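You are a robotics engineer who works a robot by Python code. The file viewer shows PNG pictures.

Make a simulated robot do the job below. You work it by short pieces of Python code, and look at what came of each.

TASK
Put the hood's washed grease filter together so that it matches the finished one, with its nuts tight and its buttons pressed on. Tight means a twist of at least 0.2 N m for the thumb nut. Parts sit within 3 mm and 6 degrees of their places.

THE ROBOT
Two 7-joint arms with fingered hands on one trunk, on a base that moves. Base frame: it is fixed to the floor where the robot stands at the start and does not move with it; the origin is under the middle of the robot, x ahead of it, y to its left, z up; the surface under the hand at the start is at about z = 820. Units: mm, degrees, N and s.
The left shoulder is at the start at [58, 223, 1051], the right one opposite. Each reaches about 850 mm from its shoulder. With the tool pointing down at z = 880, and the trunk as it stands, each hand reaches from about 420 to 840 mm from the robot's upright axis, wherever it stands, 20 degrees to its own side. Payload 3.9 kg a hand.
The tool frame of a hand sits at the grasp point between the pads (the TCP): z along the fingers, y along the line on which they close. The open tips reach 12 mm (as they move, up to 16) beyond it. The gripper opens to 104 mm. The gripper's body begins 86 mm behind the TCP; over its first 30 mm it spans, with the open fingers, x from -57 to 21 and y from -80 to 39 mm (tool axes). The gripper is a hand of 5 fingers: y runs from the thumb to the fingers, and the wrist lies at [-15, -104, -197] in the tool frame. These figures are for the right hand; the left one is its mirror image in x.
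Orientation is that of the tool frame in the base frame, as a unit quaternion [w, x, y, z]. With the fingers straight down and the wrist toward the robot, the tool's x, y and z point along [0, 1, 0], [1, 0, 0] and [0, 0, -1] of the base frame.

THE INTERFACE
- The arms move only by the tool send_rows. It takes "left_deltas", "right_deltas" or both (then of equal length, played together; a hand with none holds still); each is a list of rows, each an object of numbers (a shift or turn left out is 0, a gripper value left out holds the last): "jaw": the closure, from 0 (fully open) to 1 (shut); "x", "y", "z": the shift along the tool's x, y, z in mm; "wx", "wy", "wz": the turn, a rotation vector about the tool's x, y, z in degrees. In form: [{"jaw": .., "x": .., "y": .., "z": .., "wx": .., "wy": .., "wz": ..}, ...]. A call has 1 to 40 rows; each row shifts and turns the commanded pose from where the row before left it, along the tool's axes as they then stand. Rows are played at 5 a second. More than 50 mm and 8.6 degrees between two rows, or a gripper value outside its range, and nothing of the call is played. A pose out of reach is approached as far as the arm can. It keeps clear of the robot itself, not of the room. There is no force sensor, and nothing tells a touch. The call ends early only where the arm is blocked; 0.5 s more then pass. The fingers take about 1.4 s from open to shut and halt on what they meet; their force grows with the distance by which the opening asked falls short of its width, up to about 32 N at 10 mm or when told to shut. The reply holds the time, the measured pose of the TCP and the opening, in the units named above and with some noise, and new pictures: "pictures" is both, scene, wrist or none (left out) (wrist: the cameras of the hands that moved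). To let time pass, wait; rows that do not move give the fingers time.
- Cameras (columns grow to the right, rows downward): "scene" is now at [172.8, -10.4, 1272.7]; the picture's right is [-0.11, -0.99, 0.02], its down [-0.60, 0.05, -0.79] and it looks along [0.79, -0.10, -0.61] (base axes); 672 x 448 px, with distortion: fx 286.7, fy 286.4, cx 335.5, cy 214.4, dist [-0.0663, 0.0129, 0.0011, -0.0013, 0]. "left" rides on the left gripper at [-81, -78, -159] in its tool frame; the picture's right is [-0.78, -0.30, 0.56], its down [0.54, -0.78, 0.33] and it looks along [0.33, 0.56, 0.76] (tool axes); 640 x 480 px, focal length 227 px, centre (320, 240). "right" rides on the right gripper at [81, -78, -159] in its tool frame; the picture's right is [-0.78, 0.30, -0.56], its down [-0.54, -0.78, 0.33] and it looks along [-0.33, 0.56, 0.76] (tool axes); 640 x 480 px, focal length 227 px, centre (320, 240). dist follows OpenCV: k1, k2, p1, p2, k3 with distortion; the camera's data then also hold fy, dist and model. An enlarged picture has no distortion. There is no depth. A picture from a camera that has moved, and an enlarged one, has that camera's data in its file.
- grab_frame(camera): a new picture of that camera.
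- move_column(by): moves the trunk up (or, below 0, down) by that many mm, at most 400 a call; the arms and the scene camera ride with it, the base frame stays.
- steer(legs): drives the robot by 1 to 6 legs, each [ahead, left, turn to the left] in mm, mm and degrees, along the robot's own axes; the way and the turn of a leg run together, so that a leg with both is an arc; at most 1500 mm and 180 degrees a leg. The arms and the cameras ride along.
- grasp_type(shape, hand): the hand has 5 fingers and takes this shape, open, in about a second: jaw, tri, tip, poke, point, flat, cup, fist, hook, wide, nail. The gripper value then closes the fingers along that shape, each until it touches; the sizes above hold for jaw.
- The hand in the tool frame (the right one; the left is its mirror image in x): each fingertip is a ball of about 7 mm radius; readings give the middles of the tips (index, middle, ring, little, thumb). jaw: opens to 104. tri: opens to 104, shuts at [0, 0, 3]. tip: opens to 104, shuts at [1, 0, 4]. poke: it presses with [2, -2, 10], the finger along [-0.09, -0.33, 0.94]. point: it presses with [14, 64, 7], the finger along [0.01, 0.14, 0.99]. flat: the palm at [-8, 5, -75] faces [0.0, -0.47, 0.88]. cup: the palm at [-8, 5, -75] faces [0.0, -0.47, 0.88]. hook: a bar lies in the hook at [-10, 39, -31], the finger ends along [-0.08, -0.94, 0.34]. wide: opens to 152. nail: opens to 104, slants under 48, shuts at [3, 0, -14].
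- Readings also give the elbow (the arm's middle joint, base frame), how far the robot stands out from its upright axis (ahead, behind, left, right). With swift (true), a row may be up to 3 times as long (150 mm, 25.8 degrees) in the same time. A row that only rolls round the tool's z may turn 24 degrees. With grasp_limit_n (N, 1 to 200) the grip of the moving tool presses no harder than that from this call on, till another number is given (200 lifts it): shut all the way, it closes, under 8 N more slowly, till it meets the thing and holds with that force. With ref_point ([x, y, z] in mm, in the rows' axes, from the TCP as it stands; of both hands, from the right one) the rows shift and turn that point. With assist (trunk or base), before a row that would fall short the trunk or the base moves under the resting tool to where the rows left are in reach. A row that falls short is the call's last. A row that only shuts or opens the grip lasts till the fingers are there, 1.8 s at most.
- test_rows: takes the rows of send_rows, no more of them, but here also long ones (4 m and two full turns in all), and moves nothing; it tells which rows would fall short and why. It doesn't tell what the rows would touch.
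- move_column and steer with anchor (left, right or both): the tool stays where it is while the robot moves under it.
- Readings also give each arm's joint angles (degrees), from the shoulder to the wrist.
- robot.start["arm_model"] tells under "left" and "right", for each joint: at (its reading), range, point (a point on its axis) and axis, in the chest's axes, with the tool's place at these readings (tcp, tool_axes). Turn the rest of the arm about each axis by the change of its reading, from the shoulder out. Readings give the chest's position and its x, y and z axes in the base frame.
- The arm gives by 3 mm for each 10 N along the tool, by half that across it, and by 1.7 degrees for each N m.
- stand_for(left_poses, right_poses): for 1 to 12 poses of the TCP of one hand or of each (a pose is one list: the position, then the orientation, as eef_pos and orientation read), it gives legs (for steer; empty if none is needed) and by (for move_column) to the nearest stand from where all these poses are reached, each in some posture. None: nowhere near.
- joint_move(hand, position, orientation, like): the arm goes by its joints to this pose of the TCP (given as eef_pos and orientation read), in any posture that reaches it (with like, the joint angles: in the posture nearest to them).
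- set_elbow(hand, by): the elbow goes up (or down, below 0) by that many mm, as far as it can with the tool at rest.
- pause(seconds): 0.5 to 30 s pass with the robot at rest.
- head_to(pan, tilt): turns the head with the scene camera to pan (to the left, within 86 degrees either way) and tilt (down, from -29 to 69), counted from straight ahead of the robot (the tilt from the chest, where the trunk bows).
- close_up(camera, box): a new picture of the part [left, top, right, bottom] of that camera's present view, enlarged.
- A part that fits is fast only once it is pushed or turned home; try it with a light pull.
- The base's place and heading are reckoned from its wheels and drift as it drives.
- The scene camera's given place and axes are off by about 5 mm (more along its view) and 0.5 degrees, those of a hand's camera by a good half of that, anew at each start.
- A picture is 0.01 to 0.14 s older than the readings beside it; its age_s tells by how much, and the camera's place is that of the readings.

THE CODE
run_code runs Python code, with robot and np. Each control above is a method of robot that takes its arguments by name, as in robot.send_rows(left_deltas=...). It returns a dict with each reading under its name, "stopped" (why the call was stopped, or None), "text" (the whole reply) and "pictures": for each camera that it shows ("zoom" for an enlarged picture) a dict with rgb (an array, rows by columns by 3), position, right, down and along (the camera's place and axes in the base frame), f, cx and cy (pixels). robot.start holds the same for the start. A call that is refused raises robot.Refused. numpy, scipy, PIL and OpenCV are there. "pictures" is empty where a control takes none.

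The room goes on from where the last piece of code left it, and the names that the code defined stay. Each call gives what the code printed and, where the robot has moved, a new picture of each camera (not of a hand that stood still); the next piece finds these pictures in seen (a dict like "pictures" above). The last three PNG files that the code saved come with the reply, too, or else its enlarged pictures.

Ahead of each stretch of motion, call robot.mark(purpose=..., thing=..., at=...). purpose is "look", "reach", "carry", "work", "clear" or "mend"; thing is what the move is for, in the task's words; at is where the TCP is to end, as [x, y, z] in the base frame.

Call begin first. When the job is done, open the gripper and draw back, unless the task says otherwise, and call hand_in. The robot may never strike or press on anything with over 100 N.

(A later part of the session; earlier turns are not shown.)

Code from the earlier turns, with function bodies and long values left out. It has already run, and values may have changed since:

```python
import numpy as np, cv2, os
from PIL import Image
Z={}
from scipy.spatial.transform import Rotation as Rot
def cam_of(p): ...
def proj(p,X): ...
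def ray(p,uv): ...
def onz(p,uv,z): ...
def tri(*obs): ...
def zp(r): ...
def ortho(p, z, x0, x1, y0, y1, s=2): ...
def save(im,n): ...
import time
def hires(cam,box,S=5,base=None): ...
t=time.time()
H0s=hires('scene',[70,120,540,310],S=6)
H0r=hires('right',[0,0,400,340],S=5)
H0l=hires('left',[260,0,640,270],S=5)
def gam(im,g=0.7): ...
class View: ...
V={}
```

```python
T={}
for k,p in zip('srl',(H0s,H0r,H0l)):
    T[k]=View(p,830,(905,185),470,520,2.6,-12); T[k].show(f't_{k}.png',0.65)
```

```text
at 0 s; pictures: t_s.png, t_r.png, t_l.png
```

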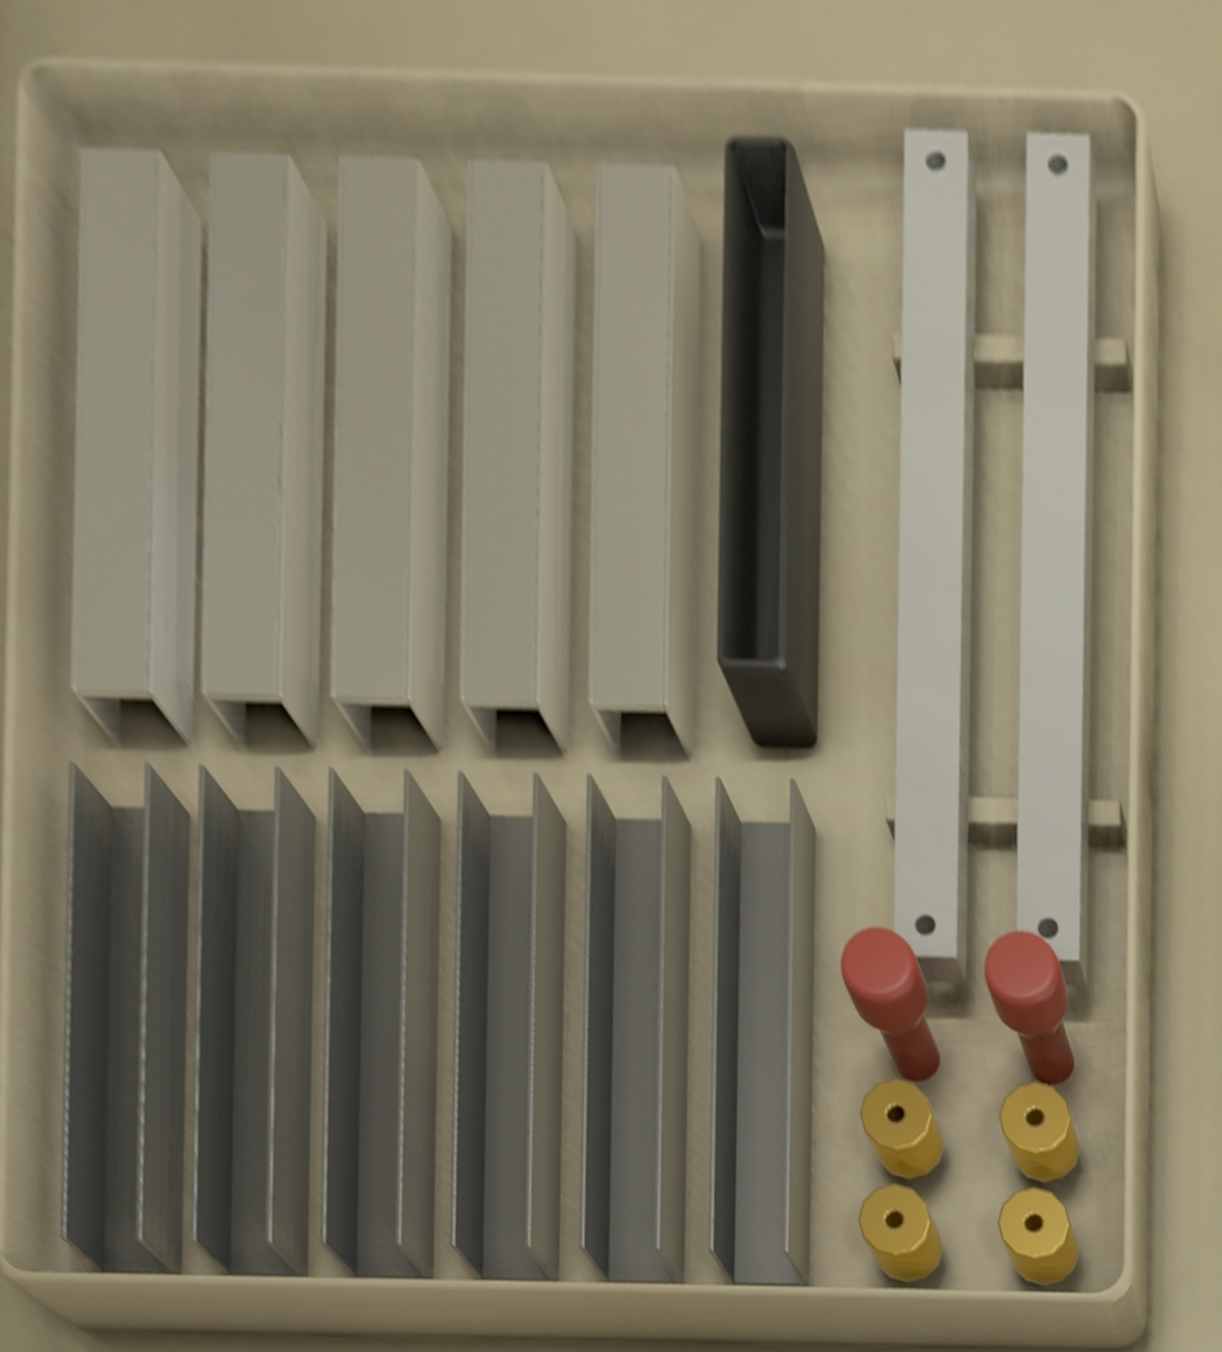

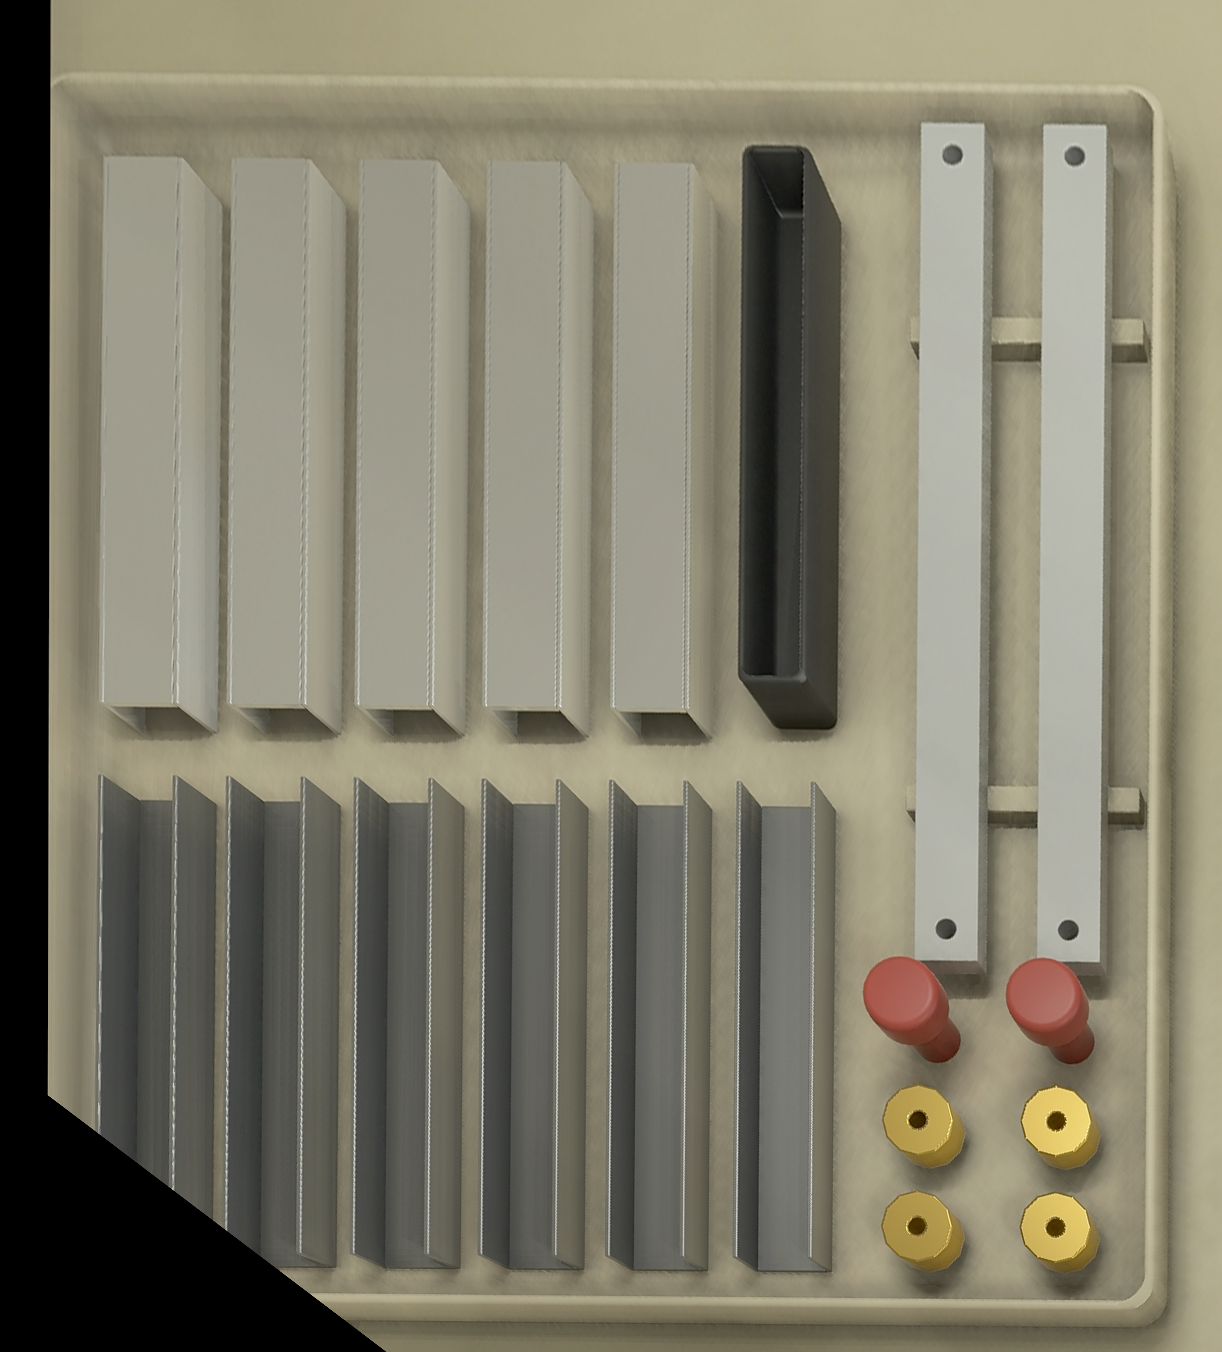

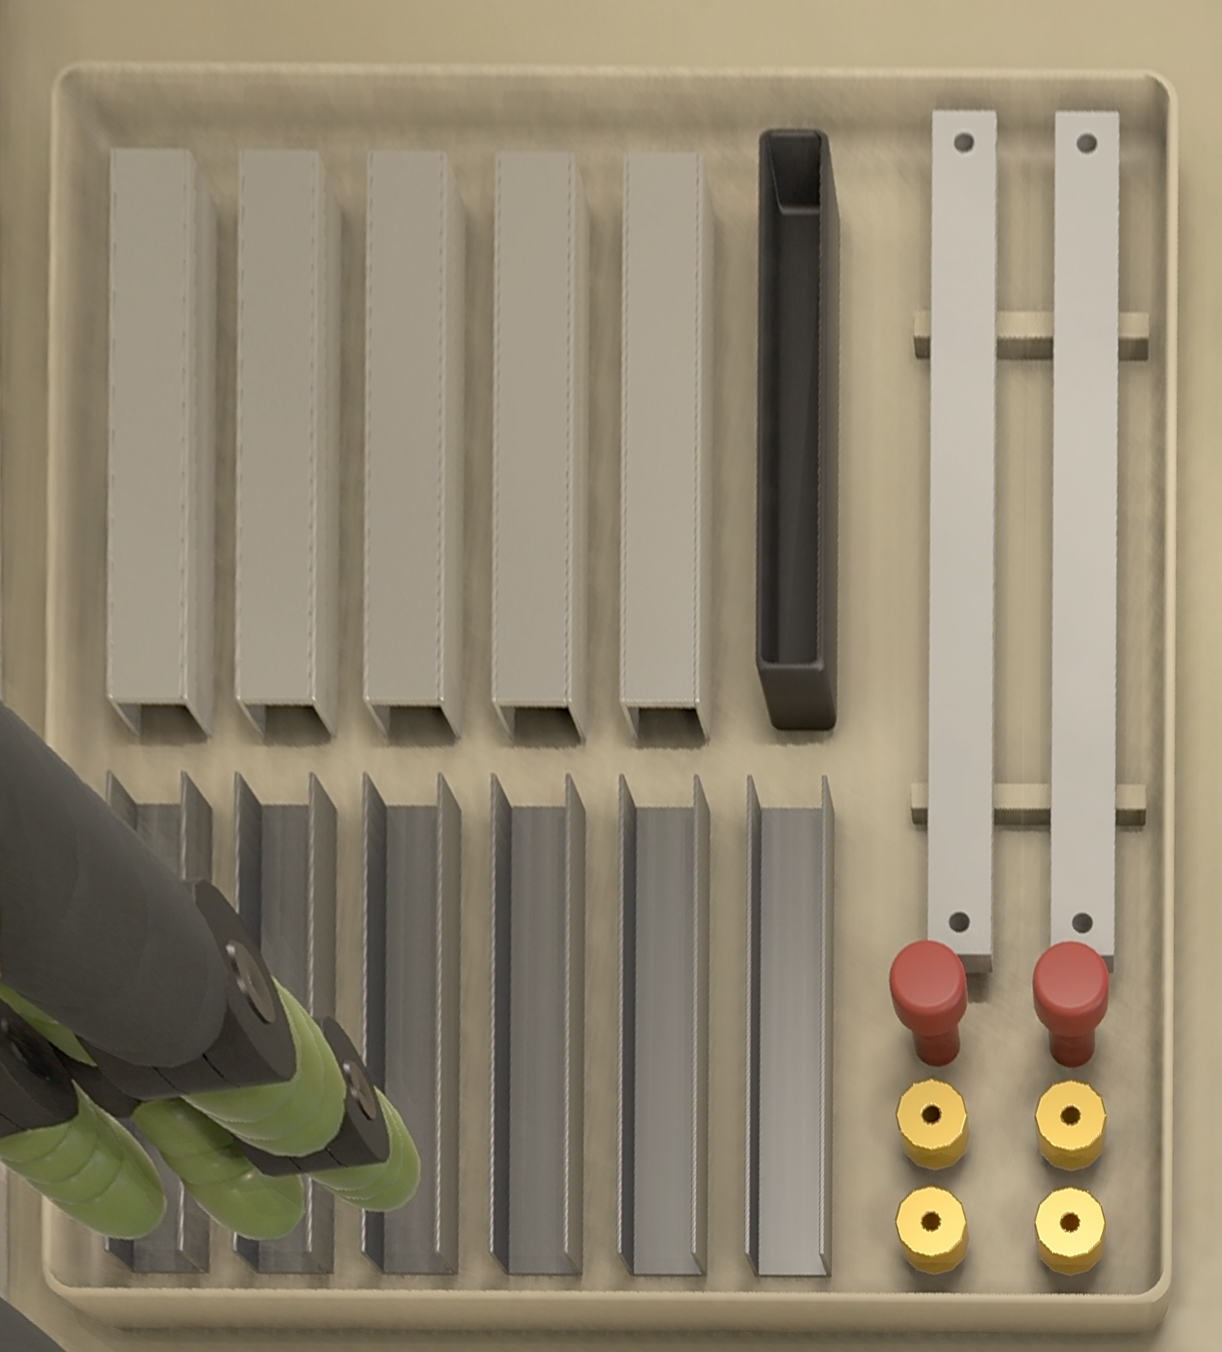

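```python
from scipy.optimize import least_squares
PT={ # name: (views, s, r, l)
'b1f':(T,(935.5,160.5),(952.5,155),(963.5,143)),'b2f':(T,(1058,164),(1074.5,156),(1086.5,144)),
'b1n':(T,(925,925),(946,929),(959,921.5)),'b2n':(T,(1048,928),(1068,930),(1082,922.5)),
'nA':(T,(896,1113),(917.5,1119),(931,1114)),'nB':(T,(1035,1117),(1056,1121),(1070.5,1115)),
'nC':(T,(894.5,1219),(917,1226),(931,1221)),'nD':(T,(1033.5,1223),(1055.5,1227),(1070,1222)),
'd1fl':(T,(71,762),(100,775),(108,771)),'d1fr':(T,(147,763),(175,776),(183,771)),
'd6fl':(T,(717,777),(738,782),(749,775)),'d6fr':(T,(792,779),(813,782),(824,775)),
'd6nl':(T,(711,1250),(737,1256),(746,1253)),'d6nr':(T,(786,1251),(811,1257),(821,1253)),
'd6nlb':(T,(735,1283),(759,1271),(759,1275)),'d6nrb':(T,(808,1284),(832,1272),(831,1276)),
'l1fl':(T,(81,148),(105,156),(111,149)),'l1nl':(T,(72,692),(102,705),(108,699)),
'l5fl':(T,(597,164),(615,163),(625,152)),'l5nl':(T,(590,705),(612,709),(621,704)),
'l5nr':(T,(667,708),(688,710),(697,705)),'l5nrb':(T,(690,757),(711,739),(708,742)),
'btn1':(T,(878,962),(899,993),(928,975)),'btn2':(T,(1022,966),(1041,994),(1070,976)),
'trnl':(T,(719,662),(740,677),(758,665)),'trnr':(T,(785,665),(805,679),(824,666)),'trfl':(T,(727,139),(744,147),(761,130)),'trnrb':(T,(816,745),(836,727),(835,728)),
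'FL':(V,(78,110),(103,88),(116,79)),'NL':(V,(68,891),(95,879),(108,877)),
'FLs':(V,(178,112),(202,89),(217,81)),'NLs':(V,(168,893),(194,881),(210,879)),'FRs':(V,(1125,139),(1158,101),None),
'pegL':(V,(114,431),(142,447),(175,428)),'sNL':(V,(105,759),(134,799),(180,773)),'sFL':(V,(116,20),(141,50),(186,19)),'sFR':(V,(1220,52),(1254,67),None),
'NLb':(V,(80,973),(106,914),(94,931)),
'hnl':(V,(528,1051),(556,1017),(563,1023)),'hnr':(V,(741,1060),(770,1021),(779,1025)),
'hfl':(V,(531,946),(559,908),(565,913)),'hfr':(V,(743,953),(772,911),(779,915)),
'lo1':(V,(334,303),(361,254),(363,258)),'lo5':(V,(950,319),(982,263),(989,264)),
'lo1b':(V,(334,348),(361,285),(351,293)),'up1':(V,(414,181),(441,155),(457,148)),'up1b':(V,(414,242),(440,194),(440,196)),
'lofl':(V,(186,358),(209,292),(216,303)),
}
def adj(p,e):
    q=dict(p); R0=np.array([p['right'],p['down'],p['along']]).T
    R=R0@Rot.from_rotvec(np.radians(e[3:6])).as_matrix()
    q['position']=np.asarray(p['position'])+R0@e[:3]; q['right'],q['down'],q['along']=R.T
    return q
C0={'s':H0s,'r':H0r,'l':H0l}
names=list(PT); OBS=[]
for i,n in enumerate(names):
    vs=PT[n][0]
    for k,xy in zip('srl',PT[n][1:]):
        if xy is not None: OBS.append((i,k,vs[k].uv(*xy)))
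X0=np.array([tri(*[(C0[k],uv) for j,k,uv in OBS if j==i])[0] for i in range(len(names))])
groups=[['b1f','b2f','b1n','b2n'],['nA','nB','nC','nD'],['d1fl','d1fr','d6fl','d6fr','d6nl','d6nr'],['l1fl','l1nl','l5fl','l5nl','l5nr'],['FL','NL','FLs','NLs','FRs'],['d6nlb','d6nrb','l5nrb'],['sNL','sFL','sFR']]
def res(v):
    E=v[:18].reshape(3,6); X=v[18:].reshape(-1,3)
    C={k:adj(C0[k],e) for k,e in zip('srl',E)}
    r=[(proj(C[k],X[i])-uv)/1.0 for i,k,uv in OBS]
    r=list(np.concatenate(r))
    r+=list(E[0]/[4,4,7,.4,.4,.4])+list(E[1]/[2.3,2.3,3.5,.25,.25,.25])+list(E[2]/[2.3,2.3,3.5,.25,.25,.25])
    for g in groups:
        z=X[[names.index(n) for n in g],2]; r+=list((z-z.mean())/0.3)
    return np.array(r)
sol=least_squares(res,np.r_[np.zeros(18),X0.ravel()],loss='soft_l1')
E0=sol.x[:18].reshape(3,6); print(E0.round(2)); X=sol.x[18:].reshape(-1,3); P0=dict(zip(names,X))
print(np.sqrt(np.mean(sol.fun[:2*len(OBS)]**2)))
d=P0['b1f']-P0['b1n']; at=np.degrees(np.arctan2(d[1],d[0])); d=P0['FL']-P0['NL']; af=np.degrees(np.arctan2(d[1],d[0])); print(at,af)
def rz(a): return Rot.from_euler('z',a,degrees=True).as_matrix()
for n in names:
    o,a=(P0['b1n'],at) if PT[n][0] is T else (P0['NL'],af)
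    print(n,P0[n].round(1),(rz(-a)@(P0[n]-o)).round(1))
```

```text
[[ 4.   -0.23  1.81  0.34  0.26 -0.53]
 [-0.12  0.05 -2.57 -0.03 -0.03 -0.03]
 [-0.29  0.13  2.54  0.03 -0.06  0.07]]
0.5349025190472839
-12.443496223633522 -12.58243661407628
b1f [1055.    14.   843.3] [289.7  -0.   -0. ]
b2f [1045.1  -30.6  843.3] [289.7 -45.7  -0. ]
b1n [772.1  76.5 843.3] [0. 0. 0.]
b2n [762.2  31.8 843.3] [ -0.1 -45.8  -0. ]
nA [704.2 101.4 843.8] [-71.7   9.8   0.5]
nB [692.8  50.9 843.8] [-71.9 -42.    0.5]
nC [665.2 109.9 843.9] [-111.6    9.6    0.5]
nD [654.   59.5 843.8] [-111.7  -42.     0.5]
d1fl [895.  375.2 842.3] [ 55.7 318.2  -1. ]
d1fr [888.9 347.8 842.3] [ 55.7 290.1  -1. ]
d6fl [843.  141.5 842.4] [55.2 78.8 -1. ]
d6fr [837.1 114.2 842.3] [55.4 50.8 -1. ]
d6nl [669.1 179.4 842.2] [-122.7   78.3   -1.1]
d6nr [663.1 152.2 842.3] [-122.8   50.5   -1. ]
d6nlb [668.1 178.5 830.5] [-123.5   77.3  -12.8]
d6nrb [662.  151.3 830.5] [-123.6   49.3  -12.9]
l1fl [1122.9  325.9  841.6] [288.8 319.1  -1.7]
l1nl [921.6 369.9 841.6] [ 82.8 318.8  -1.7]
l5fl [1080.7  138.7  841.7] [288.  127.3  -1.7]
l5nl [880.1 182.6 841.6] [ 82.6 127.   -1.7]
l5nr [873.8 154.8 841.6] [82.4 98.4 -1.8]
l5nrb [872.1 154.4 830.3] [ 80.9  97.7 -13. ]
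btn1 [740.6  92.6 859. ] [-34.2   9.   15.7]
btn2 [730.4  42.7 858.1] [-33.4 -42.   14.8]
trnl [873.6 129.4 849.7] [87.8 73.6  6.4]
trnr [867.5 105.9 850.1] [86.9 49.3  6.8]
trfl [1064.7   87.3  849.6] [283.5  73.7   6.3]
trnrb [867.6 106.2 829.8] [ 86.9  49.6 -13.5]
FL [848.2 -86.8 847. ] [216.9   0.    0. ]
NL [636.5 -39.5 847. ] [0. 0. 0.]
FLs [ 842.1 -113.5  847.1] [ 2.168e+02 -2.740e+01  1.000e-01]
NLs [630.2 -66.3 847.1] [ -0.3 -27.5   0.1]
FRs [ 784.6 -369.3  847. ] [ 216.4 -289.6    0. ]
pegL [739.4 -76.3 861.1] [108.4 -13.5  14.1]
sNL [644.3 -55.1 869.3] [ 11.  -13.5  22.3]
sFL [834.4 -97.5 869.3] [205.7 -13.4  22.3]
sFR [ 770.1 -380.   869.3] [ 204.6 -303.2   22.3]
NLb [635.8 -39.5 825.9] [ -0.7  -0.1 -21.1]
hnl [ 575.8 -157.1  838.9] [ -33.6 -128.    -8.1]
hnr [ 562.7 -215.8  838. ] [ -33.6 -188.1   -9. ]
hfl [ 605.9 -164.5  837.8] [  -2.7 -128.7   -9.2]
hfr [ 593.2 -223.1  836.9] [  -2.3 -188.6  -10.1]
lo1 [ 797.3 -148.4  836.4] [180.6 -71.3 -10.6]
lo5 [ 758.7 -318.5  836.6] [ 180.1 -245.6  -10.4]
lo1b [ 796.3 -148.1  828. ] [179.6 -71.2 -19. ]
up1 [ 810.7 -173.6  847.1] [ 1.992e+02 -9.290e+01  1.000e-01]
up1b [ 810.8 -174.   835.3] [199.3 -93.3 -11.7]
lofl [ 793.7 -105.4  836.5] [167.8 -30.  -10.5]
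at 0 s; pictures: none, as the robot has not moved
```

```python
def Rtool(psi,lean=None):
    a=np.radians(psi); y=np.array([np.cos(a),np.sin(a),0]); z=np.array([0,0,-1.]); x=np.cross(y,z)
    return np.array([x,y,z]).T
def q_of(R): q=Rot.from_matrix(R).as_quat(); return [q[3],q[0],q[1],q[2]]
def R_of(q): return Rot.from_quat([q[1],q[2],q[3],q[0]]).as_matrix()
TA=-12.5
def uv2(u,v,z): return rz(TA)@np.array([u,v,z],float)
def pose(u,v,z,psi): return [float(x) for x in list(uv2(u,v,z))+q_of(Rtool(psi+TA))]
allR=[pose(922,546,838,90),pose(703,546,838,90),pose(922,303,838,90),pose(738,-170,835,90),pose(738,50,835,90),pose(835,-205,865,0),pose(640,-205,865,0),pose(612,-60,845,0),pose(625,200,838,45),pose(640,85,865,0)]
for nm,kw in [('R all',dict(right_poses=allR)),('R near',dict(right_poses=allR[1:])),('R far',dict(right_poses=allR[:1])),
  ('L +90',dict(left_poses=[pose(922,546,838,90),pose(703,546,838,90),pose(738,-170,835,90)])),
  ('L +-90',dict(left_poses=[pose(922,546,838,90),pose(703,546,838,90),pose(738,-170,835,-90)]))]:
    try:
        r=robot.stand_for(**kw); print(nm,r['text'])
    except Exception as e: print(nm,e)
# base outline on the floor, wall line
pr=robot.start['pictures']['right']; pl=robot.start['pictures']['left']
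for z in (100,200,300):
    print(z,[onz(pr,uv,z)[:2].round() for uv in [(20,386),(70,378),(110,385),(135,410),(142,450)]],[onz(pl,uv,z)[:2].round() for uv in [(497,410),(505,375),(550,350),(600,352)]])
ps=robot.start['pictures']['scene']
print('table',[ (rz(-TA)@onz(ps,uv,822)).round() for uv in [(84,254),(521,294),(207,144),(455,161)]])
print('legs floor',[ (rz(-TA)@onz(ps,uv,0)).round() for uv in [(195,392),(421,418),(170,445),(460,410),(660,425)]])
print('wall floor l',[ (rz(-TA)@onz(pl,uv,0)).round() for uv in [(378,303),(400,390),(422,478)]])
```

```text
R all legs: [[300.0, 75.0, 0.0], [0.0, 0.0, 90.0]]
by: 200.0
R near legs: [[300.0, 75.0, 0.0], [0.0, 0.0, 30.0]]
by: 200.0
R far legs: [[300.0, 75.0, 0.0], [0.0, 0.0, 60.0]]
by: -100.0
L +90 legs: [[300.0, 75.0, 0.0], [0.0, 0.0, -90.0]]
by: 0.0
L +-90 legs: [[300.0, 75.0, 0.0], [0.0, 0.0, -30.0]]
by: -100.0
100 [array([200., 174.]), array([250.,  81.]), array([261., -32.]), array([ 216., -148.]), array([ 121., -238.])] [array([146., 214.]), array([233., 125.]), array([260., -45.]), array([ 215., -155.])]
200 [array([220., 154.]), array([265.,  68.]), array([276., -35.]), array([ 234., -141.]), array([ 148., -223.])] [array([164., 205.]), array([243., 123.]), array([268., -32.]), array([ 227., -133.])]
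300 [array([240., 133.]), array([281.,  56.]), array([291., -38.]), array([ 253., -134.]), array([ 174., -209.])] [array([182., 197.]), array([254., 122.]), array([277., -19.]), array([ 239., -110.])]
table [array([542., 621., 822.]), array([ 549., -311.,  822.]), array([1137.,  616.,  822.]), array([1127., -308.,  822.])]
legs floor [array([567., 621.,   0.]), array([ 579., -289.,    0.]), array([383., 627.,   0.]), array([ 621., -449.,    0.]), array([  631., -1250.,     0.])]
wall floor l [array([578., 612.,   0.]), array([162., 607.,   0.]), array([-146.,  605.,   -0.])]
at 0 s; pictures: scene
```

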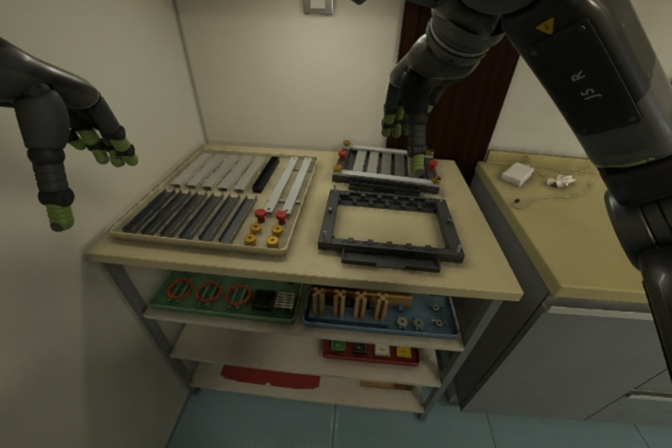

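```python
AM=robot.start['arm_model']
def fk(h,q,full=False):
    m=AM[h]; R=np.eye(3); t=np.zeros(3); pts=[];axs=[]
    for i in range(7):
        p=np.array(m['point'][i]); a=np.array(m['axis'][i]); a=a/np.linalg.norm(a)
        pts.append(R@p+t); axs.append(R@a)
        th=np.radians(q[i]-m['at'][i]); K=np.array([[0,-a[2],a[1]],[a[2],0,-a[0]],[-a[1],a[0],0]])
        Ri=np.eye(3)+np.sin(th)*K+(1-np.cos(th))*K@K
        t=R@(p-Ri@p)+t; R=R@Ri
    P=R@np.array(m['tcp'])+t; RT=R@np.array(m['tool_axes']).T
    return (P,RT,np.array(pts),np.array(axs)) if full else (P,RT)
def ik(h,P,R,q0,it=60,null=0.0):
    rg=np.array(AM[h]['range']); q=np.array(q0,float); mid=rg.mean(1); half=(rg[:,1]-rg[:,0])/2
    for k in range(it):
        p,r,pts,axs=fk(h,q,True)
        e=np.r_[(P-p)/300,Rot.from_matrix(R@r.T).as_rotvec()]
        if np.linalg.norm(e)<1e-3 and (null==0 or k>it-10): break
        J=np.vstack([np.cross(axs,p-pts).T/300,axs.T])
        w=np.ones(7)
        for _ in range(3):
            Jw=J*w; Ji=Jw.T@np.linalg.inv(Jw@Jw.T+1e-3*np.eye(6)); dq=w*(Ji@e)
            if null and k<it-15:
                s=(q-mid)/half; dq=dq+w*((np.eye(7)-Ji@Jw)@(-null*s**5*w))
            bad=((q>=rg[:,1]-1e-6)&(dq>0))|((q<=rg[:,0]+1e-6)&(dq<0))
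            if not bad.any(): break
            w[bad]=0
        dq=np.degrees(dq); m=np.abs(dq).max()
        if m>15: dq*=15/m
        q=np.clip(q+dq,rg[:,0],rg[:,1])
    p,r,pts,axs=fk(h,q,True)
    return q,np.linalg.norm(P-p)+300*np.linalg.norm(Rot.from_matrix(R@r.T).as_rotvec()),pts
CH0=(np.array([20.7,0.3,1056.6]),np.array(robot.start['chest axes']).T)
def chest_at(bu,bv,hd,dz=0):
    Rb=rz(hd+TA); return uv2(bu,bv,dz)+Rb@CH0[0],Rb@CH0[1]
rng=np.random.default_rng(0)
def best(h,ch,u,v,z,psi,n=5,R=None):
    P=ch[1].T@(uv2(u,v,z)-ch[0]); R=ch[1].T@(Rtool(psi+TA) if R is None else R); rg=np.array(AM[h]['range']); out=[]
    for i in range(n):
        q0=AM[h]['at'] if i==0 else rng.uniform(rg[:,0]*.8,rg[:,1]*.8)
        q,e,pts=ik(h,P,R,q0,it=50,null=0.4)
        if e<2: out.append((np.minimum(q-rg[:,0],rg[:,1]-q).min(),q,(rz(-TA)@(ch[1]@pts.T+ch[0][:,None])).T))
    return max(out,key=lambda o:o[0]) if out else None
m=AM['right']; print(np.linalg.norm(np.diff(np.array(m['point']),axis=0),axis=1))
p,r,pts,axs=fk('right',m['at'],True); print('wrist in tool',r.T@(pts[5]-p),r.T@axs[6])
t=time.time()
tg=[('far L',922,546,838,90),('near L',703,546,838,90),('l3',922,450,838,90),('l5',922,354,838,90),('slot6',738,-170,835,90),('slot1',738,50,835,90),('holder',612,-60,845,0)]
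for (bu,bv,hd) in [(240,100,0),(240,200,0),(240,200,20),(240,250,0)]:
    ch=chest_at(bu,bv,hd); print('stand',bu,bv,hd)
    for n,u,v,z,psi in tg:
        b=best('right',ch,u,v,z,psi); print('  R',n,None if b is None else (round(b[0]),b[1].round(),b[2][3].round()))
print(time.time()-t)
```

```text
[ 69.5         98.23166496 230.24973398  98.84907688 205.59851653
  55.03907703]
wrist in tool [ -14.99247 -104.49718 -197.18263] [3.10993763e-06 6.01822491e-01 7.98589074e-01]
stand 240 100 0
  R far L None
  R near L None
  R l3 None
  R l5 None
  R slot6 (42, array([ 96.,  60., -88.,  88., -58.,  73., 112.]), array([ 477., -398., 1040.]))
  R slot1 (39, array([ 78.,  32., -62.,  94.,  93., -76., -35.]), array([ 568., -281.,  951.]))
  R holder None
stand 240 200 0
  R far L None
  R near L None
  R l3 None
  R l5 None
  R slot6 (26, array([ 80.,  64., -64.,  76., 116., -89., -78.]), array([ 453., -309., 1005.]))
  R slot1 (43, array([ 96.,  49., -88.,  95., -65.,  64., 129.]), array([ 528., -257., 1036.]))
  R holder None
stand 240 200 20
  R far L None
  R near L (22, array([ 91.,  -1., -78.,  65.,  81., -60.,  -7.]), array([ 666.,  145., 1003.]))
  R l3 None
  R l5 (31, array([ 92.,  12., -68.,  33.,  98., -72., -54.]), array([ 691.,   74., 1016.]))
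  R slot6 (42, array([ 45., 103., -51.,  89., -41.,  73.,  88.]), array([ 460., -301., 1105.]))
  R slot1 (32, array([ 52.,  79., -40., 112., -71.,  68., 135.]), array([ 539., -268., 1005.]))
  R holder None
stand 240 250 0
  R far L None
  R near L (2, array([ 99., -21., -92.,  49., -74.,  54., 155.]), array([ 596.,  164., 1046.]))
  R l3 None
  R l5 None
  R slot6 (19, array([-46., 128.,  21.,  68., -13.,  73.,  69.]), array([ 479., -228., 1152.]))
  R slot1 (39, array([ 81.,  52., -66.,  93., 108., -76., -54.]), array([ 504., -221.,  989.]))
  R holder (0, array([  64.,   92.,  -57.,  144., -123.,   66., -120.]), array([ 307., -301., 1058.]))
2.448141574859619
at 0 s; pictures: none, as the robot has not moved
```

```python
for x in range(740,1100,40):
    r=robot.stand_for(right_poses=[[x,-223,838]+[float(a) for a in q_of(Rtool(0))]]); print(x,r['text'].replace('\n',' '))
r=robot.test_rows(right_deltas=[dict(y=400,z=280,x=-80)]); print(r['text'])
r=robot.test_rows(right_deltas=[dict(y=300,z=280,x=-80)]); print(r['text'])
r=robot.test_rows(right_deltas=[dict(y=350,z=280,x=-80)]); print(r['text'],r.keys())
```

```text
740 legs: [[75.0, 0.0, 0.0]] by: 0.0
780 legs: [[75.0, 0.0, 0.0]] by: -100.0
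820 legs: [[150.0, 0.0, 0.0]] by: 0.0
860 legs: [[225.0, 0.0, 0.0]] by: 0.0
900 legs: [[225.0, 0.0, 0.0]] by: -100.0
940 legs: [[300.0, 75.0, 0.0]] by: 0.0
980 legs: [[300.0, 75.0, 0.0]] by: -100.0
1020 legs: [[300.0, 75.0, 0.0], [0.0, 0.0, 15.0]] by: -100.0
1060 legs: [[300.0, 75.0, 0.0], [0.0, 0.0, 30.0]] by: -100.0
right hand would fall short: row 1 (row 1: joint 7 at its end (1 is at the shoulder); short by 152.0 mm and 0.0 degrees; no clear posture reaches the last pose from here; it does with the base 200.0 mm ahead and 0.0 to the left; with assist the robot looks for a place from which the rows are in reach)
right fingertips at the last pose, as now bent (base frame): [[968.0, -220.0, 837.0], [969.0, -237.0, 836.0], [969.0, -254.0, 840.0], [967.0, -269.0, 859.0], [851.0, -226.0, 838.0]]
right hand would fall short: row 1 (row 1: joint 7 at its end (1 is at the shoulder); short by 24.0 mm and 0.0 degrees; the last pose is in reach with the trunk moved by -50.0 mm; with assist the robot looks for a place from which the rows are in reach)
right fingertips at the last pose, as now bent (base frame): [[868.0, -220.0, 837.0], [869.0, -237.0, 836.0], [869.0, -254.0, 840.0], [867.0, -269.0, 859.0], [751.0, -226.0, 838.0]]
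right hand would fall short: row 1 (row 1: joint 7 at its end (1 is at the shoulder); short by 90.0 mm and 0.0 degrees; no clear posture reaches the last pose from here; it does with the base 100.0 mm ahead and 0.0 to the left and the trunk moved by -150.0; with assist the robot looks for a place from which the rows are in reach)
right fingertips at the last pose, as now bent (base frame): [[918.0, -220.0, 837.0], [919.0, -237.0, 836.0], [919.0, -254.0, 840.0], [917.0, -269.0, 859.0], [801.0, -226.0, 838.0]] dict_keys(['stopped', 'text', 'right hand would fall short', 'right fingertips at the last pose, as now bent (base frame)', 'pictures'])
at 0 s; pictures: scene
```

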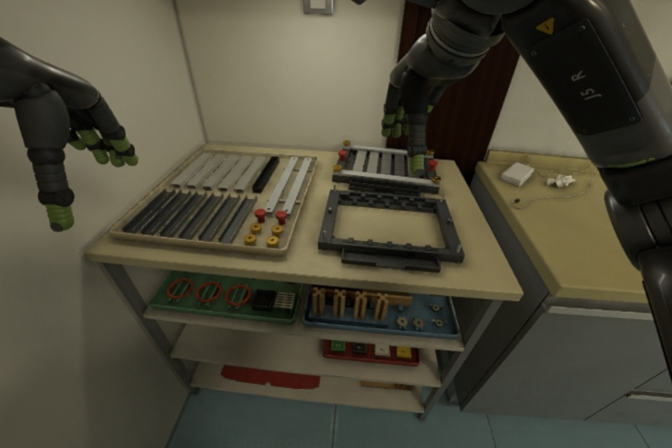

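```python
def bestb(h,ch,u,v,z,psi,sgn,n=3,R=None):
    P=ch[1].T@(uv2(u,v,z)-ch[0]); R=ch[1].T@(Rtool(psi+TA) if R is None else R); rg=np.array(AM[h]['range']); out=[]
    for i in range(n):
        q0=np.array([75,45,-60,80,-90*sgn,75*sgn,[0,110,-110][i]],float)
        q,e,pts=ik(h,P,R,q0,it=45,null=0.4)
        if e<2 and q[5]*sgn>0: out.append((np.minimum(q-rg[:,0],rg[:,1]-q).min(),q,(rz(-TA)@(ch[1]@pts.T+ch[0][:,None])).T))
    return max(out,key=lambda o:o[0]) if out else None
def fmt(b): return None if b is None else (round(b[0]),b[1].round().astype(int).tolist(),b[2][3].round().astype(int).tolist())
tg=[('far L',922,546,838,90),('near L',703,546,838,90),('d6',703,305,838,90),('l5',922,354,838,90),('slot6',738,-168,835,90),('slot1',738,49,835,90),('slot6 hi',738,-168,900,90)]
for (bu,bv,hd) in [(240,50,-30),(240,100,-30),(240,50,-45),(240,0,-20)]:
    ch=chest_at(bu,bv,hd); print('stand',bu,bv,hd)
    for n,u,v,z,psi in tg:
        print('  L',n,fmt(bestb('left',ch,u,v,z,psi,-1)),fmt(bestb('left',ch,u,v,z,psi,1)))
```

```text
stand 240 50 -30
  L far L (20, [78, 85, -68, 64, 52, -95, 98], [605, 471, 1039]) (21, [97, 85, -90, 65, -125, 94, -81], [606, 471, 1048])
  L near L (21, [56, 126, -74, 117, 69, -78, 123], [431, 515, 1179]) (20, [50, 127, -72, 117, -109, 74, -56], [438, 507, 1194])
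  L d6 None (11, [-5, 126, -9, 133, -89, 85, -15], [592, 412, 1230])
  L l5 (6, [102, 72, -96, 81, 61, -109, 124], [657, 420, 1053]) (9, [110, 72, -106, 81, -115, 106, -55], [658, 419, 1066])
  L slot6 (2, [111, -5, -120, 52, 113, -110, 170], [655, 13, 1106]) (4, [111, -5, -119, 52, -69, 111, -10], [657, 15, 1103])
  L slot1 None (11, [121, 34, -122, 104, -74, 104, 2], [716, 226, 1146])
  L slot6 hi (1, [119, -6, -122, 51, 119, -114, 167], [645, 16, 1148]) (0, [118, -5, -120, 51, -63, 115, -13], [646, 17, 1145])
stand 240 100 -30
  L far L (15, [83, 83, -73, 71, 53, -100, 105], [613, 515, 1039]) (17, [100, 83, -93, 71, -124, 98, -74], [613, 515, 1049])
  L near L (21, [50, 124, -67, 123, 71, -82, 132], [452, 560, 1184]) (21, [50, 124, -67, 123, -109, 82, -48], [453, 559, 1186])
  L d6 None (0, [136, 75, -133, 132, -93, 115, -7], [633, 492, 1097])
  L l5 (5, [106, 67, -102, 81, 66, -110, 130], [676, 444, 1064]) (8, [112, 66, -111, 81, -110, 107, -49], [676, 442, 1077])
  L slot6 (0, [105, -21, -128, 22, 115, -115, 156], [596, 0, 1068]) (0, [105, -21, -128, 23, -65, 115, -24], [597, 1, 1068])
  L slot1 (0, [135, 11, -146, 96, 126, -85, 172], [665, 172, 1224]) (12, [120, 25, -122, 95, -71, 103, 2], [713, 225, 1148])
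  L slot6 hi None None
stand 240 50 -45
  L far L (36, [47, 111, -70, 69, 79, -74, 103], [621, 427, 1133]) (36, [48, 111, -71, 69, -101, 74, -77], [620, 428, 1132])
  L near L (2, [55, 145, -94, 115, 72, -61, 121], [454, 442, 1228]) (4, [34, 143, -94, 115, -102, 42, -53], [515, 389, 1279])
  L d6 (4, [39, 127, -57, 140, 83, -88, 162], [574, 416, 1216]) (4, [32, 130, -54, 140, -96, 82, -18], [578, 397, 1238])
  L l5 (19, [32, 104, -40, 90, 74, -96, 128], [658, 402, 1116]) (31, [11, 113, -32, 90, -94, 84, -50], [665, 372, 1171])
  L slot6 None (8, [116, 19, -121, 75, -66, 107, 3], [719, 15, 1128])
  L slot1 (1, [118, 60, -115, 118, 100, -114, -169], [755, 239, 1098]) (4, [122, 59, -121, 118, -79, 111, 10], [754, 236, 1110])
  L slot6 hi (0, [133, 10, -143, 75, 134, -100, 172], [668, 0, 1217]) (4, [124, 18, -123, 75, -60, 111, 0], [707, 21, 1171])
stand 240 0 -20
  L far L (25, [90, 68, -77, 48, 47, -90, 89], [605, 419, 1032]) (29, [104, 68, -101, 48, -121, 86, -88], [605, 419, 1057])
  L near L (33, [48, 114, -60, 108, 68, -81, 116], [414, 500, 1150]) (28, [33, 119, -53, 107, -107, 73, -61], [429, 483, 1187])
  L d6 (0, [131, 79, -128, 127, 75, -115, 153], [547, 465, 1080]) (0, [132, 79, -128, 127, -105, 115, -27], [547, 465, 1081])
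  L l5 (11, [103, 60, -98, 70, 61, -104, 117], [636, 383, 1058]) (15, [110, 59, -109, 70, -113, 100, -61], [637, 380, 1076])
  L slot6 (5, [111, -11, -118, 53, 110, -110, 167], [639, 9, 1106]) (5, [111, -10, -117, 53, -71, 110, -13], [640, 10, 1105])
  L slot1 (0, [131, 20, -136, 102, 112, -91, 172], [662, 189, 1201]) (13, [122, 27, -122, 102, -77, 102, -4], [681, 220, 1152])
  L slot6 hi (1, [119, -11, -119, 52, 116, -114, 163], [628, 10, 1149]) (1, [119, -11, -119, 52, -64, 114, -16], [629, 11, 1148])
at 0 s; pictures: none, as the robot has not moved
```

```python
tg=[('l1',922,546,838,90),('l2',922,498,838,90),('l3',922,450,838,90),('l5',922,354,838,90),('d1',703,546,838,90),('d6',703,305,838,90),('slot1',738,49,835,90),('slot6',738,-168,835,90),('slot6 hi',738,-168,900,90)]
for (bu,bv,hd) in [(250,250,15),(250,280,30),(250,300,45),(260,330,40),(220,230,25)]:
    ch=chest_at(bu,bv,hd); print('stand',bu,bv,hd)
    for n,u,v,z,psi in tg:
        print('  R',n,fmt(bestb('right',ch,u,v,z,psi,1)),fmt(bestb('right',ch,u,v,z,psi,-1)))
```

```text
stand 250 250 15
  R l1 None None
  R l2 None None
  R l3 None None
  R l5 (37, [94, 14, -77, 39, -73, 70, 125], [690, 74, 1024]) (35, [89, 12, -59, 39, 90, -76, -54], [686, 83, 999])
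  R d1 (2, [78, -3, -60, 74, -115, 74, 170], [651, 162, 938]) (24, [88, 1, -77, 74, 79, -62, -6], [672, 145, 991])
  R d6 (2, [74, 40, -61, 112, -97, 71, 170], [647, -81, 948]) (32, [79, 42, -68, 112, 85, -67, -10], [651, -88, 969])
  R slot1 (36, [73, 80, -63, 108, -65, 68, 126], [514, -241, 1025]) (36, [55, 78, -43, 108, 111, -72, -52], [513, -239, 1003])
  R slot6 (32, [48, 95, -47, 81, -48, 83, 88], [452, -266, 1068]) (32, [54, 94, -52, 81, 131, -83, -92], [452, -266, 1065])
  R slot6 hi (23, [53, 94, -39, 80, -51, 92, 95], [451, -266, 1071]) (22, [59, 94, -44, 80, 129, -93, -84], [452, -266, 1067])
stand 250 280 30
  R l1 (29, [94, 12, -73, 31, -80, 67, 132], [717, 233, 1024]) (29, [90, 11, -57, 31, 85, -71, -48], [713, 239, 1009])
  R l2 (35, [93, 24, -76, 47, -78, 65, 137], [734, 169, 1020]) (43, [87, 22, -59, 47, 87, -72, -42], [729, 178, 991])
  R l3 (34, [92, 33, -77, 57, -76, 65, 138], [738, 117, 1018]) (42, [84, 30, -59, 57, 89, -73, -41], [733, 128, 983])
  R l5 (37, [90, 48, -76, 69, -73, 66, 135], [727, 32, 1017]) (41, [80, 45, -57, 69, 95, -74, -43], [724, 42, 979])
  R d1 (2, [101, 29, -95, 97, -95, 49, -170], [739, 140, 1057]) (47, [85, 28, -73, 97, 74, -65, 7], [731, 144, 979])
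  R d6 (1, [68, 71, -58, 127, -91, 61, 171], [658, -94, 998]) (17, [66, 71, -55, 127, 89, -62, -9], [658, -94, 993])
  R slot1 (31, [48, 115, -60, 113, -38, 52, 99], [505, -182, 1153]) (31, [86, 110, -84, 113, 126, -64, -68], [491, -202, 1075])
  R slot6 (29, [48, 118, -77, 77, -21, 77, 62], [493, -183, 1159]) (24, [97, 115, -93, 77, 129, -91, -99], [458, -209, 1055])
  R slot6 hi (25, [48, 122, -70, 77, -23, 85, 68], [476, -180, 1177]) (17, [90, 116, -78, 77, 130, -98, -94], [458, -208, 1075])
stand 250 300 45
  R l1 (25, [89, 47, -73, 65, -81, 63, 147], [775, 186, 1013]) (45, [81, 45, -57, 65, 88, -70, -32], [770, 195, 982])
  R l2 (25, [87, 55, -73, 73, -79, 63, 147], [772, 140, 1013]) (45, [77, 53, -55, 73, 91, -70, -33], [768, 148, 981])
  R l3 (27, [85, 63, -71, 78, -77, 63, 145], [764, 98, 1015]) (45, [73, 60, -53, 78, 95, -70, -34], [760, 105, 983])
  R l5 (35, [76, 77, -64, 85, -71, 64, 137], [735, 24, 1022]) (46, [63, 74, -46, 85, 104, -69, -42], [733, 28, 999])
  R d1 (11, [99, 55, -92, 115, -102, 52, -161], [775, 144, 1048]) (29, [79, 53, -68, 115, 73, -64, 15], [768, 147, 985])
  R d6 (7, [22, 122, -36, 137, -54, 20, 142], [637, -32, 1212]) (7, [64, 107, -64, 137, 102, -42, -19], [634, -83, 1102])
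  R slot1 (11, [61, 136, -87, 112, -27, 55, 81], [499, -110, 1188]) (11, [101, 136, -94, 112, 124, -76, -74], [464, -145, 1044])
  R slot6 (20, [53, 127, -108, 67, -5, 84, 43], [550, -102, 1178]) (14, [100, 133, -93, 67, 125, -100, -109], [479, -144, 1046])
  R slot6 hi (15, [51, 132, -100, 66, -8, 90, 48], [531, -95, 1203]) (9, [93, 133, -83, 66, 129, -106, -106], [480, -142, 1078])
stand 260 330 40
  R l1 (25, [90, 45, -75, 67, -81, 63, 147], [774, 187, 1013]) (45, [81, 42, -58, 67, 89, -70, -32], [768, 196, 980])
  R l2 (26, [88, 53, -74, 74, -79, 63, 146], [769, 142, 1014]) (45, [78, 50, -56, 74, 91, -70, -33], [765, 151, 979])
  R l3 (28, [86, 60, -73, 79, -77, 63, 144], [760, 101, 1015]) (44, [75, 57, -54, 79, 95, -71, -35], [756, 109, 980])
  R l5 (36, [79, 73, -66, 85, -71, 66, 136], [729, 30, 1019]) (44, [65, 70, -47, 85, 103, -71, -43], [728, 35, 992])
  R d1 (10, [100, 53, -93, 117, -102, 52, -162], [772, 144, 1050]) (27, [80, 51, -69, 117, 73, -64, 14], [765, 147, 983])
  R d6 (7, [18, 122, -32, 137, -49, 20, 135], [626, -25, 1215]) (7, [63, 104, -62, 137, 104, -43, -22], [620, -80, 1096])
  R slot1 (15, [60, 132, -84, 110, -28, 58, 81], [493, -101, 1181]) (16, [100, 131, -94, 110, 125, -77, -77], [460, -132, 1047])
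  R slot6 (25, [50, 122, -103, 62, -6, 86, 42], [551, -92, 1168]) (13, [100, 127, -94, 62, 125, -102, -112], [486, -130, 1048])
  R slot6 hi (19, [49, 128, -95, 62, -10, 93, 48], [533, -87, 1192]) (8, [91, 127, -83, 62, 129, -107, -109], [487, -128, 1081])
stand 220 230 25
  R l1 None None
  R l2 None None
  R l3 None None
  R l5 (39, [93, 25, -74, 41, -75, 71, 126], [693, 70, 1020]) (39, [87, 23, -57, 41, 90, -76, -53], [689, 79, 996])
  R d1 (3, [74, 4, -51, 75, -120, 78, 169], [644, 171, 920]) (34, [87, 11, -73, 75, 77, -64, -5], [675, 146, 985])
  R d6 (2, [73, 51, -59, 113, -96, 69, 170], [651, -85, 961]) (31, [76, 53, -64, 113, 86, -66, -9], [653, -89, 975])
  R slot1 (36, [53, 92, -49, 108, -59, 62, 123], [515, -241, 1059]) (36, [55, 92, -50, 108, 121, -62, -57], [515, -241, 1059])
  R slot6 (39, [42, 108, -57, 81, -31, 75, 77], [467, -250, 1129]) (32, [85, 104, -83, 81, 132, -83, -92], [452, -264, 1068])
  R slot6 hi (34, [41, 112, -49, 81, -31, 81, 82], [456, -247, 1151]) (24, [80, 104, -69, 81, 131, -91, -86], [451, -264, 1079])
at 0 s; pictures: none, as the robot has not moved
```

```python
STAND=(255,245,28)
ch=chest_at(*STAND)
def handpts(h):
    s=1 if h=='right' else -1
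    B=[[x*s,y,z] for x in (-58,24) for y in (-68,74) for z in (-129,11)]+[[s*(81+a),-78+b,-159+c] for a in(-25,25) for b in (-25,25) for c in (-25,25)]
    return np.array(B,float)
def tf(ch,X): return (rz(-TA)@(ch[1]@np.atleast_2d(X).T+ch[0][:,None])).T
res_=[]
for j1 in (-30,-15):
  for j2 in (5,10):
    for j3 in (-20,0,20):
      for j4 in (50,70):
        for j5 in (0,45,84,120):
          for j6 in (-40,-20,0):
            for j7 in (-30,0,30,62,90):
                q=[j1,j2,j3,j4,j5,j6,j7]; p,r,pts,axs=fk('left',q,True)
                Hh=handpts('left')@r.T+p
                w=tf(ch,Hh); b=(CH0[1]@Hh.T+CH0[0][:,None]).T; a=tf(ch,pts)
                res_.append((max(w[:,1].max(),a[3:,1].max()+60),b[:,1].min(),b[:,2].min(),q))
ok=[r for r in res_ if r[1]>170 and r[2]>300]
ok.sort(key=lambda r:r[0]); 
for r in ok[:12]: print(np.round(r[:3]),r[3])
q=[-30,10,0,70,84,-20,62]; p,r,pts,axs=fk('left',q,True); print((CH0[1]@pts.T+CH0[0][:,None]).T.round(),CH0[1]@p+CH0[0],(CH0[1]@r).round(2))
for n,u,v,z,psi in [('l1',890,546,838,90),('l1 hi',890,546,900,90),('l2',900,498,838,90)]+tg[2:]:
    print('  R',n,fmt(bestb('right',ch,u,v,z,psi,1)),fmt(bestb('right',ch,u,v,z,psi,-1)))
```

```text
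[680. 220. 313.] [-15, 5, 0, 70, 120, 0, 62]
[682. 217. 334.] [-30, 5, 20, 70, 120, -40, 0]
[683. 208. 309.] [-15, 5, 0, 70, 84, 0, 90]
[687. 238. 338.] [-30, 5, 20, 70, 120, -40, 90]
[693. 236. 345.] [-30, 5, 20, 70, 120, -40, 30]
[694. 224. 332.] [-30, 5, 20, 70, 120, -40, -30]
[695. 255. 348.] [-30, 5, 20, 70, 120, -40, 62]
[701. 325. 317.] [-30, 5, 20, 70, 120, -20, 62]
[701. 185. 305.] [-15, 5, 0, 70, 120, 0, 90]
[702. 184. 336.] [-15, 10, 0, 70, 120, -20, 90]
[705. 289. 304.] [-30, 5, 20, 70, 120, -20, 30]
[705. 184. 311.] [-15, 10, 0, 70, 84, -20, 90]
[[  58.  153. 1051.]
 [  58.  223. 1051.]
 [  -4.  240.  976.]
 [-132.  280.  789.]
 [-100.  289.  696.]
 [   5.  301.  520.]
 [  28.  286.  472.]] [126.30116165 227.75298294 346.62294317] [[-0.71 -0.21  0.67]
 [-0.69  0.37 -0.62]
 [-0.12 -0.91 -0.41]]
  R l1 (30, [94, 7, -77, 33, -80, 64, 138], [709, 211, 1026]) (28, [90, 5, -60, 33, 84, -68, -42], [704, 216, 1007])
  R l1 hi (29, [101, 6, -77, 32, -77, 68, 140], [708, 214, 1061]) (28, [96, 5, -61, 32, 86, -73, -40], [705, 220, 1042])
  R l2 (31, [93, 17, -77, 46, -80, 64, 141], [728, 156, 1020]) (38, [88, 15, -61, 46, 86, -70, -39], [722, 164, 993])
  R l3 (35, [93, 23, -77, 48, -77, 65, 137], [735, 121, 1020]) (43, [87, 21, -59, 48, 87, -72, -42], [729, 130, 990])
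  R l5 (35, [91, 40, -77, 64, -75, 65, 137], [734, 25, 1018]) (41, [82, 37, -59, 64, 92, -74, -42], [729, 36, 979])
  R d1 (1, [63, 4, -39, 89, -132, 90, 171], [655, 196, 868]) (42, [86, 19, -74, 89, 73, -64, 5], [725, 143, 982])
  R d6 (0, [47, 44, -26, 124, -106, 88, 172], [657, -47, 871]) (20, [73, 61, -62, 124, 84, -64, -3], [683, -96, 982])
  R slot1 (28, [42, 110, -50, 116, -44, 50, 110], [522, -221, 1138]) (28, [75, 104, -74, 116, 124, -59, -61], [514, -235, 1082])
  R slot6 (30, [48, 117, -72, 86, -25, 73, 69], [482, -226, 1159]) (29, [94, 114, -91, 86, 130, -86, -94], [452, -250, 1061])
  R slot6 hi (26, [50, 121, -65, 86, -27, 81, 76], [463, -225, 1173]) (21, [90, 115, -78, 86, 131, -94, -88], [452, -250, 1074])
at 0 s; pictures: none, as the robot has not moved
```

```python
res_=[]
for j1 in (-55,-45,-35):
  for j2 in (0,5,10):
    for j3 in (-30,-15,0,15):
      for j4 in (55,70,85):
        for j5 in (0,45,84,130):
          for j6 in (-60,-40,-20,0):
            for j7 in (0,30,62,90,120):
                q=[j1,j2,j3,j4,j5,j6,j7]; p,r,pts,axs=fk('left',q,True)
                Hh=handpts('left')@r.T+p
                w=tf(ch,Hh); b=(CH0[1]@Hh.T+CH0[0][:,None]).T; a=tf(ch,pts)
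                res_.append((max(w[:,1].max(),a[3:,1].max()+60),b[:,1].min(),b[:,2].min(),b[:,0].min(),q))
ok=[r for r in res_ if r[1]>165 and r[2]>400]
ok.sort(key=lambda r:r[0]); 
for r in ok[:14]: print(np.round(r[:4]),r[4])
```

```text
[ 418.  177.  455. -566.] [-55, 0, 15, 55, 0, -60, 30]
[ 418.  183.  465. -573.] [-55, 0, 15, 55, 0, -60, 62]
[ 418.  181.  467. -575.] [-55, 0, 15, 55, 0, -60, 90]
[ 418.  167.  408. -513.] [-55, 0, 15, 55, 0, -40, 0]
[ 420.  182.  463. -561.] [-55, 5, 0, 55, 0, -60, 62]
[ 420.  188.  456. -567.] [-55, 5, 0, 55, 0, -60, 90]
[ 424.  180.  453. -570.] [-55, 5, 0, 55, 0, -60, 120]
[ 434.  182.  400. -465.] [-55, 5, 0, 70, 0, -60, 90]
[ 435.  199.  405. -542.] [-55, 0, 15, 55, 0, -40, 90]
[ 437.  180.  403. -535.] [-55, 5, 0, 55, 0, -40, 120]
[ 442.  184.  463. -566.] [-55, 10, -15, 55, 0, -60, 90]
[ 442.  182.  467. -573.] [-55, 10, -15, 55, 0, -60, 120]
[ 445.  187.  450. -574.] [-55, 0, 15, 55, 0, -60, 120]
[ 447.  196.  447. -545.] [-55, 10, 0, 55, 0, -60, 0]
at 0 s; pictures: none, as the robot has not moved
```

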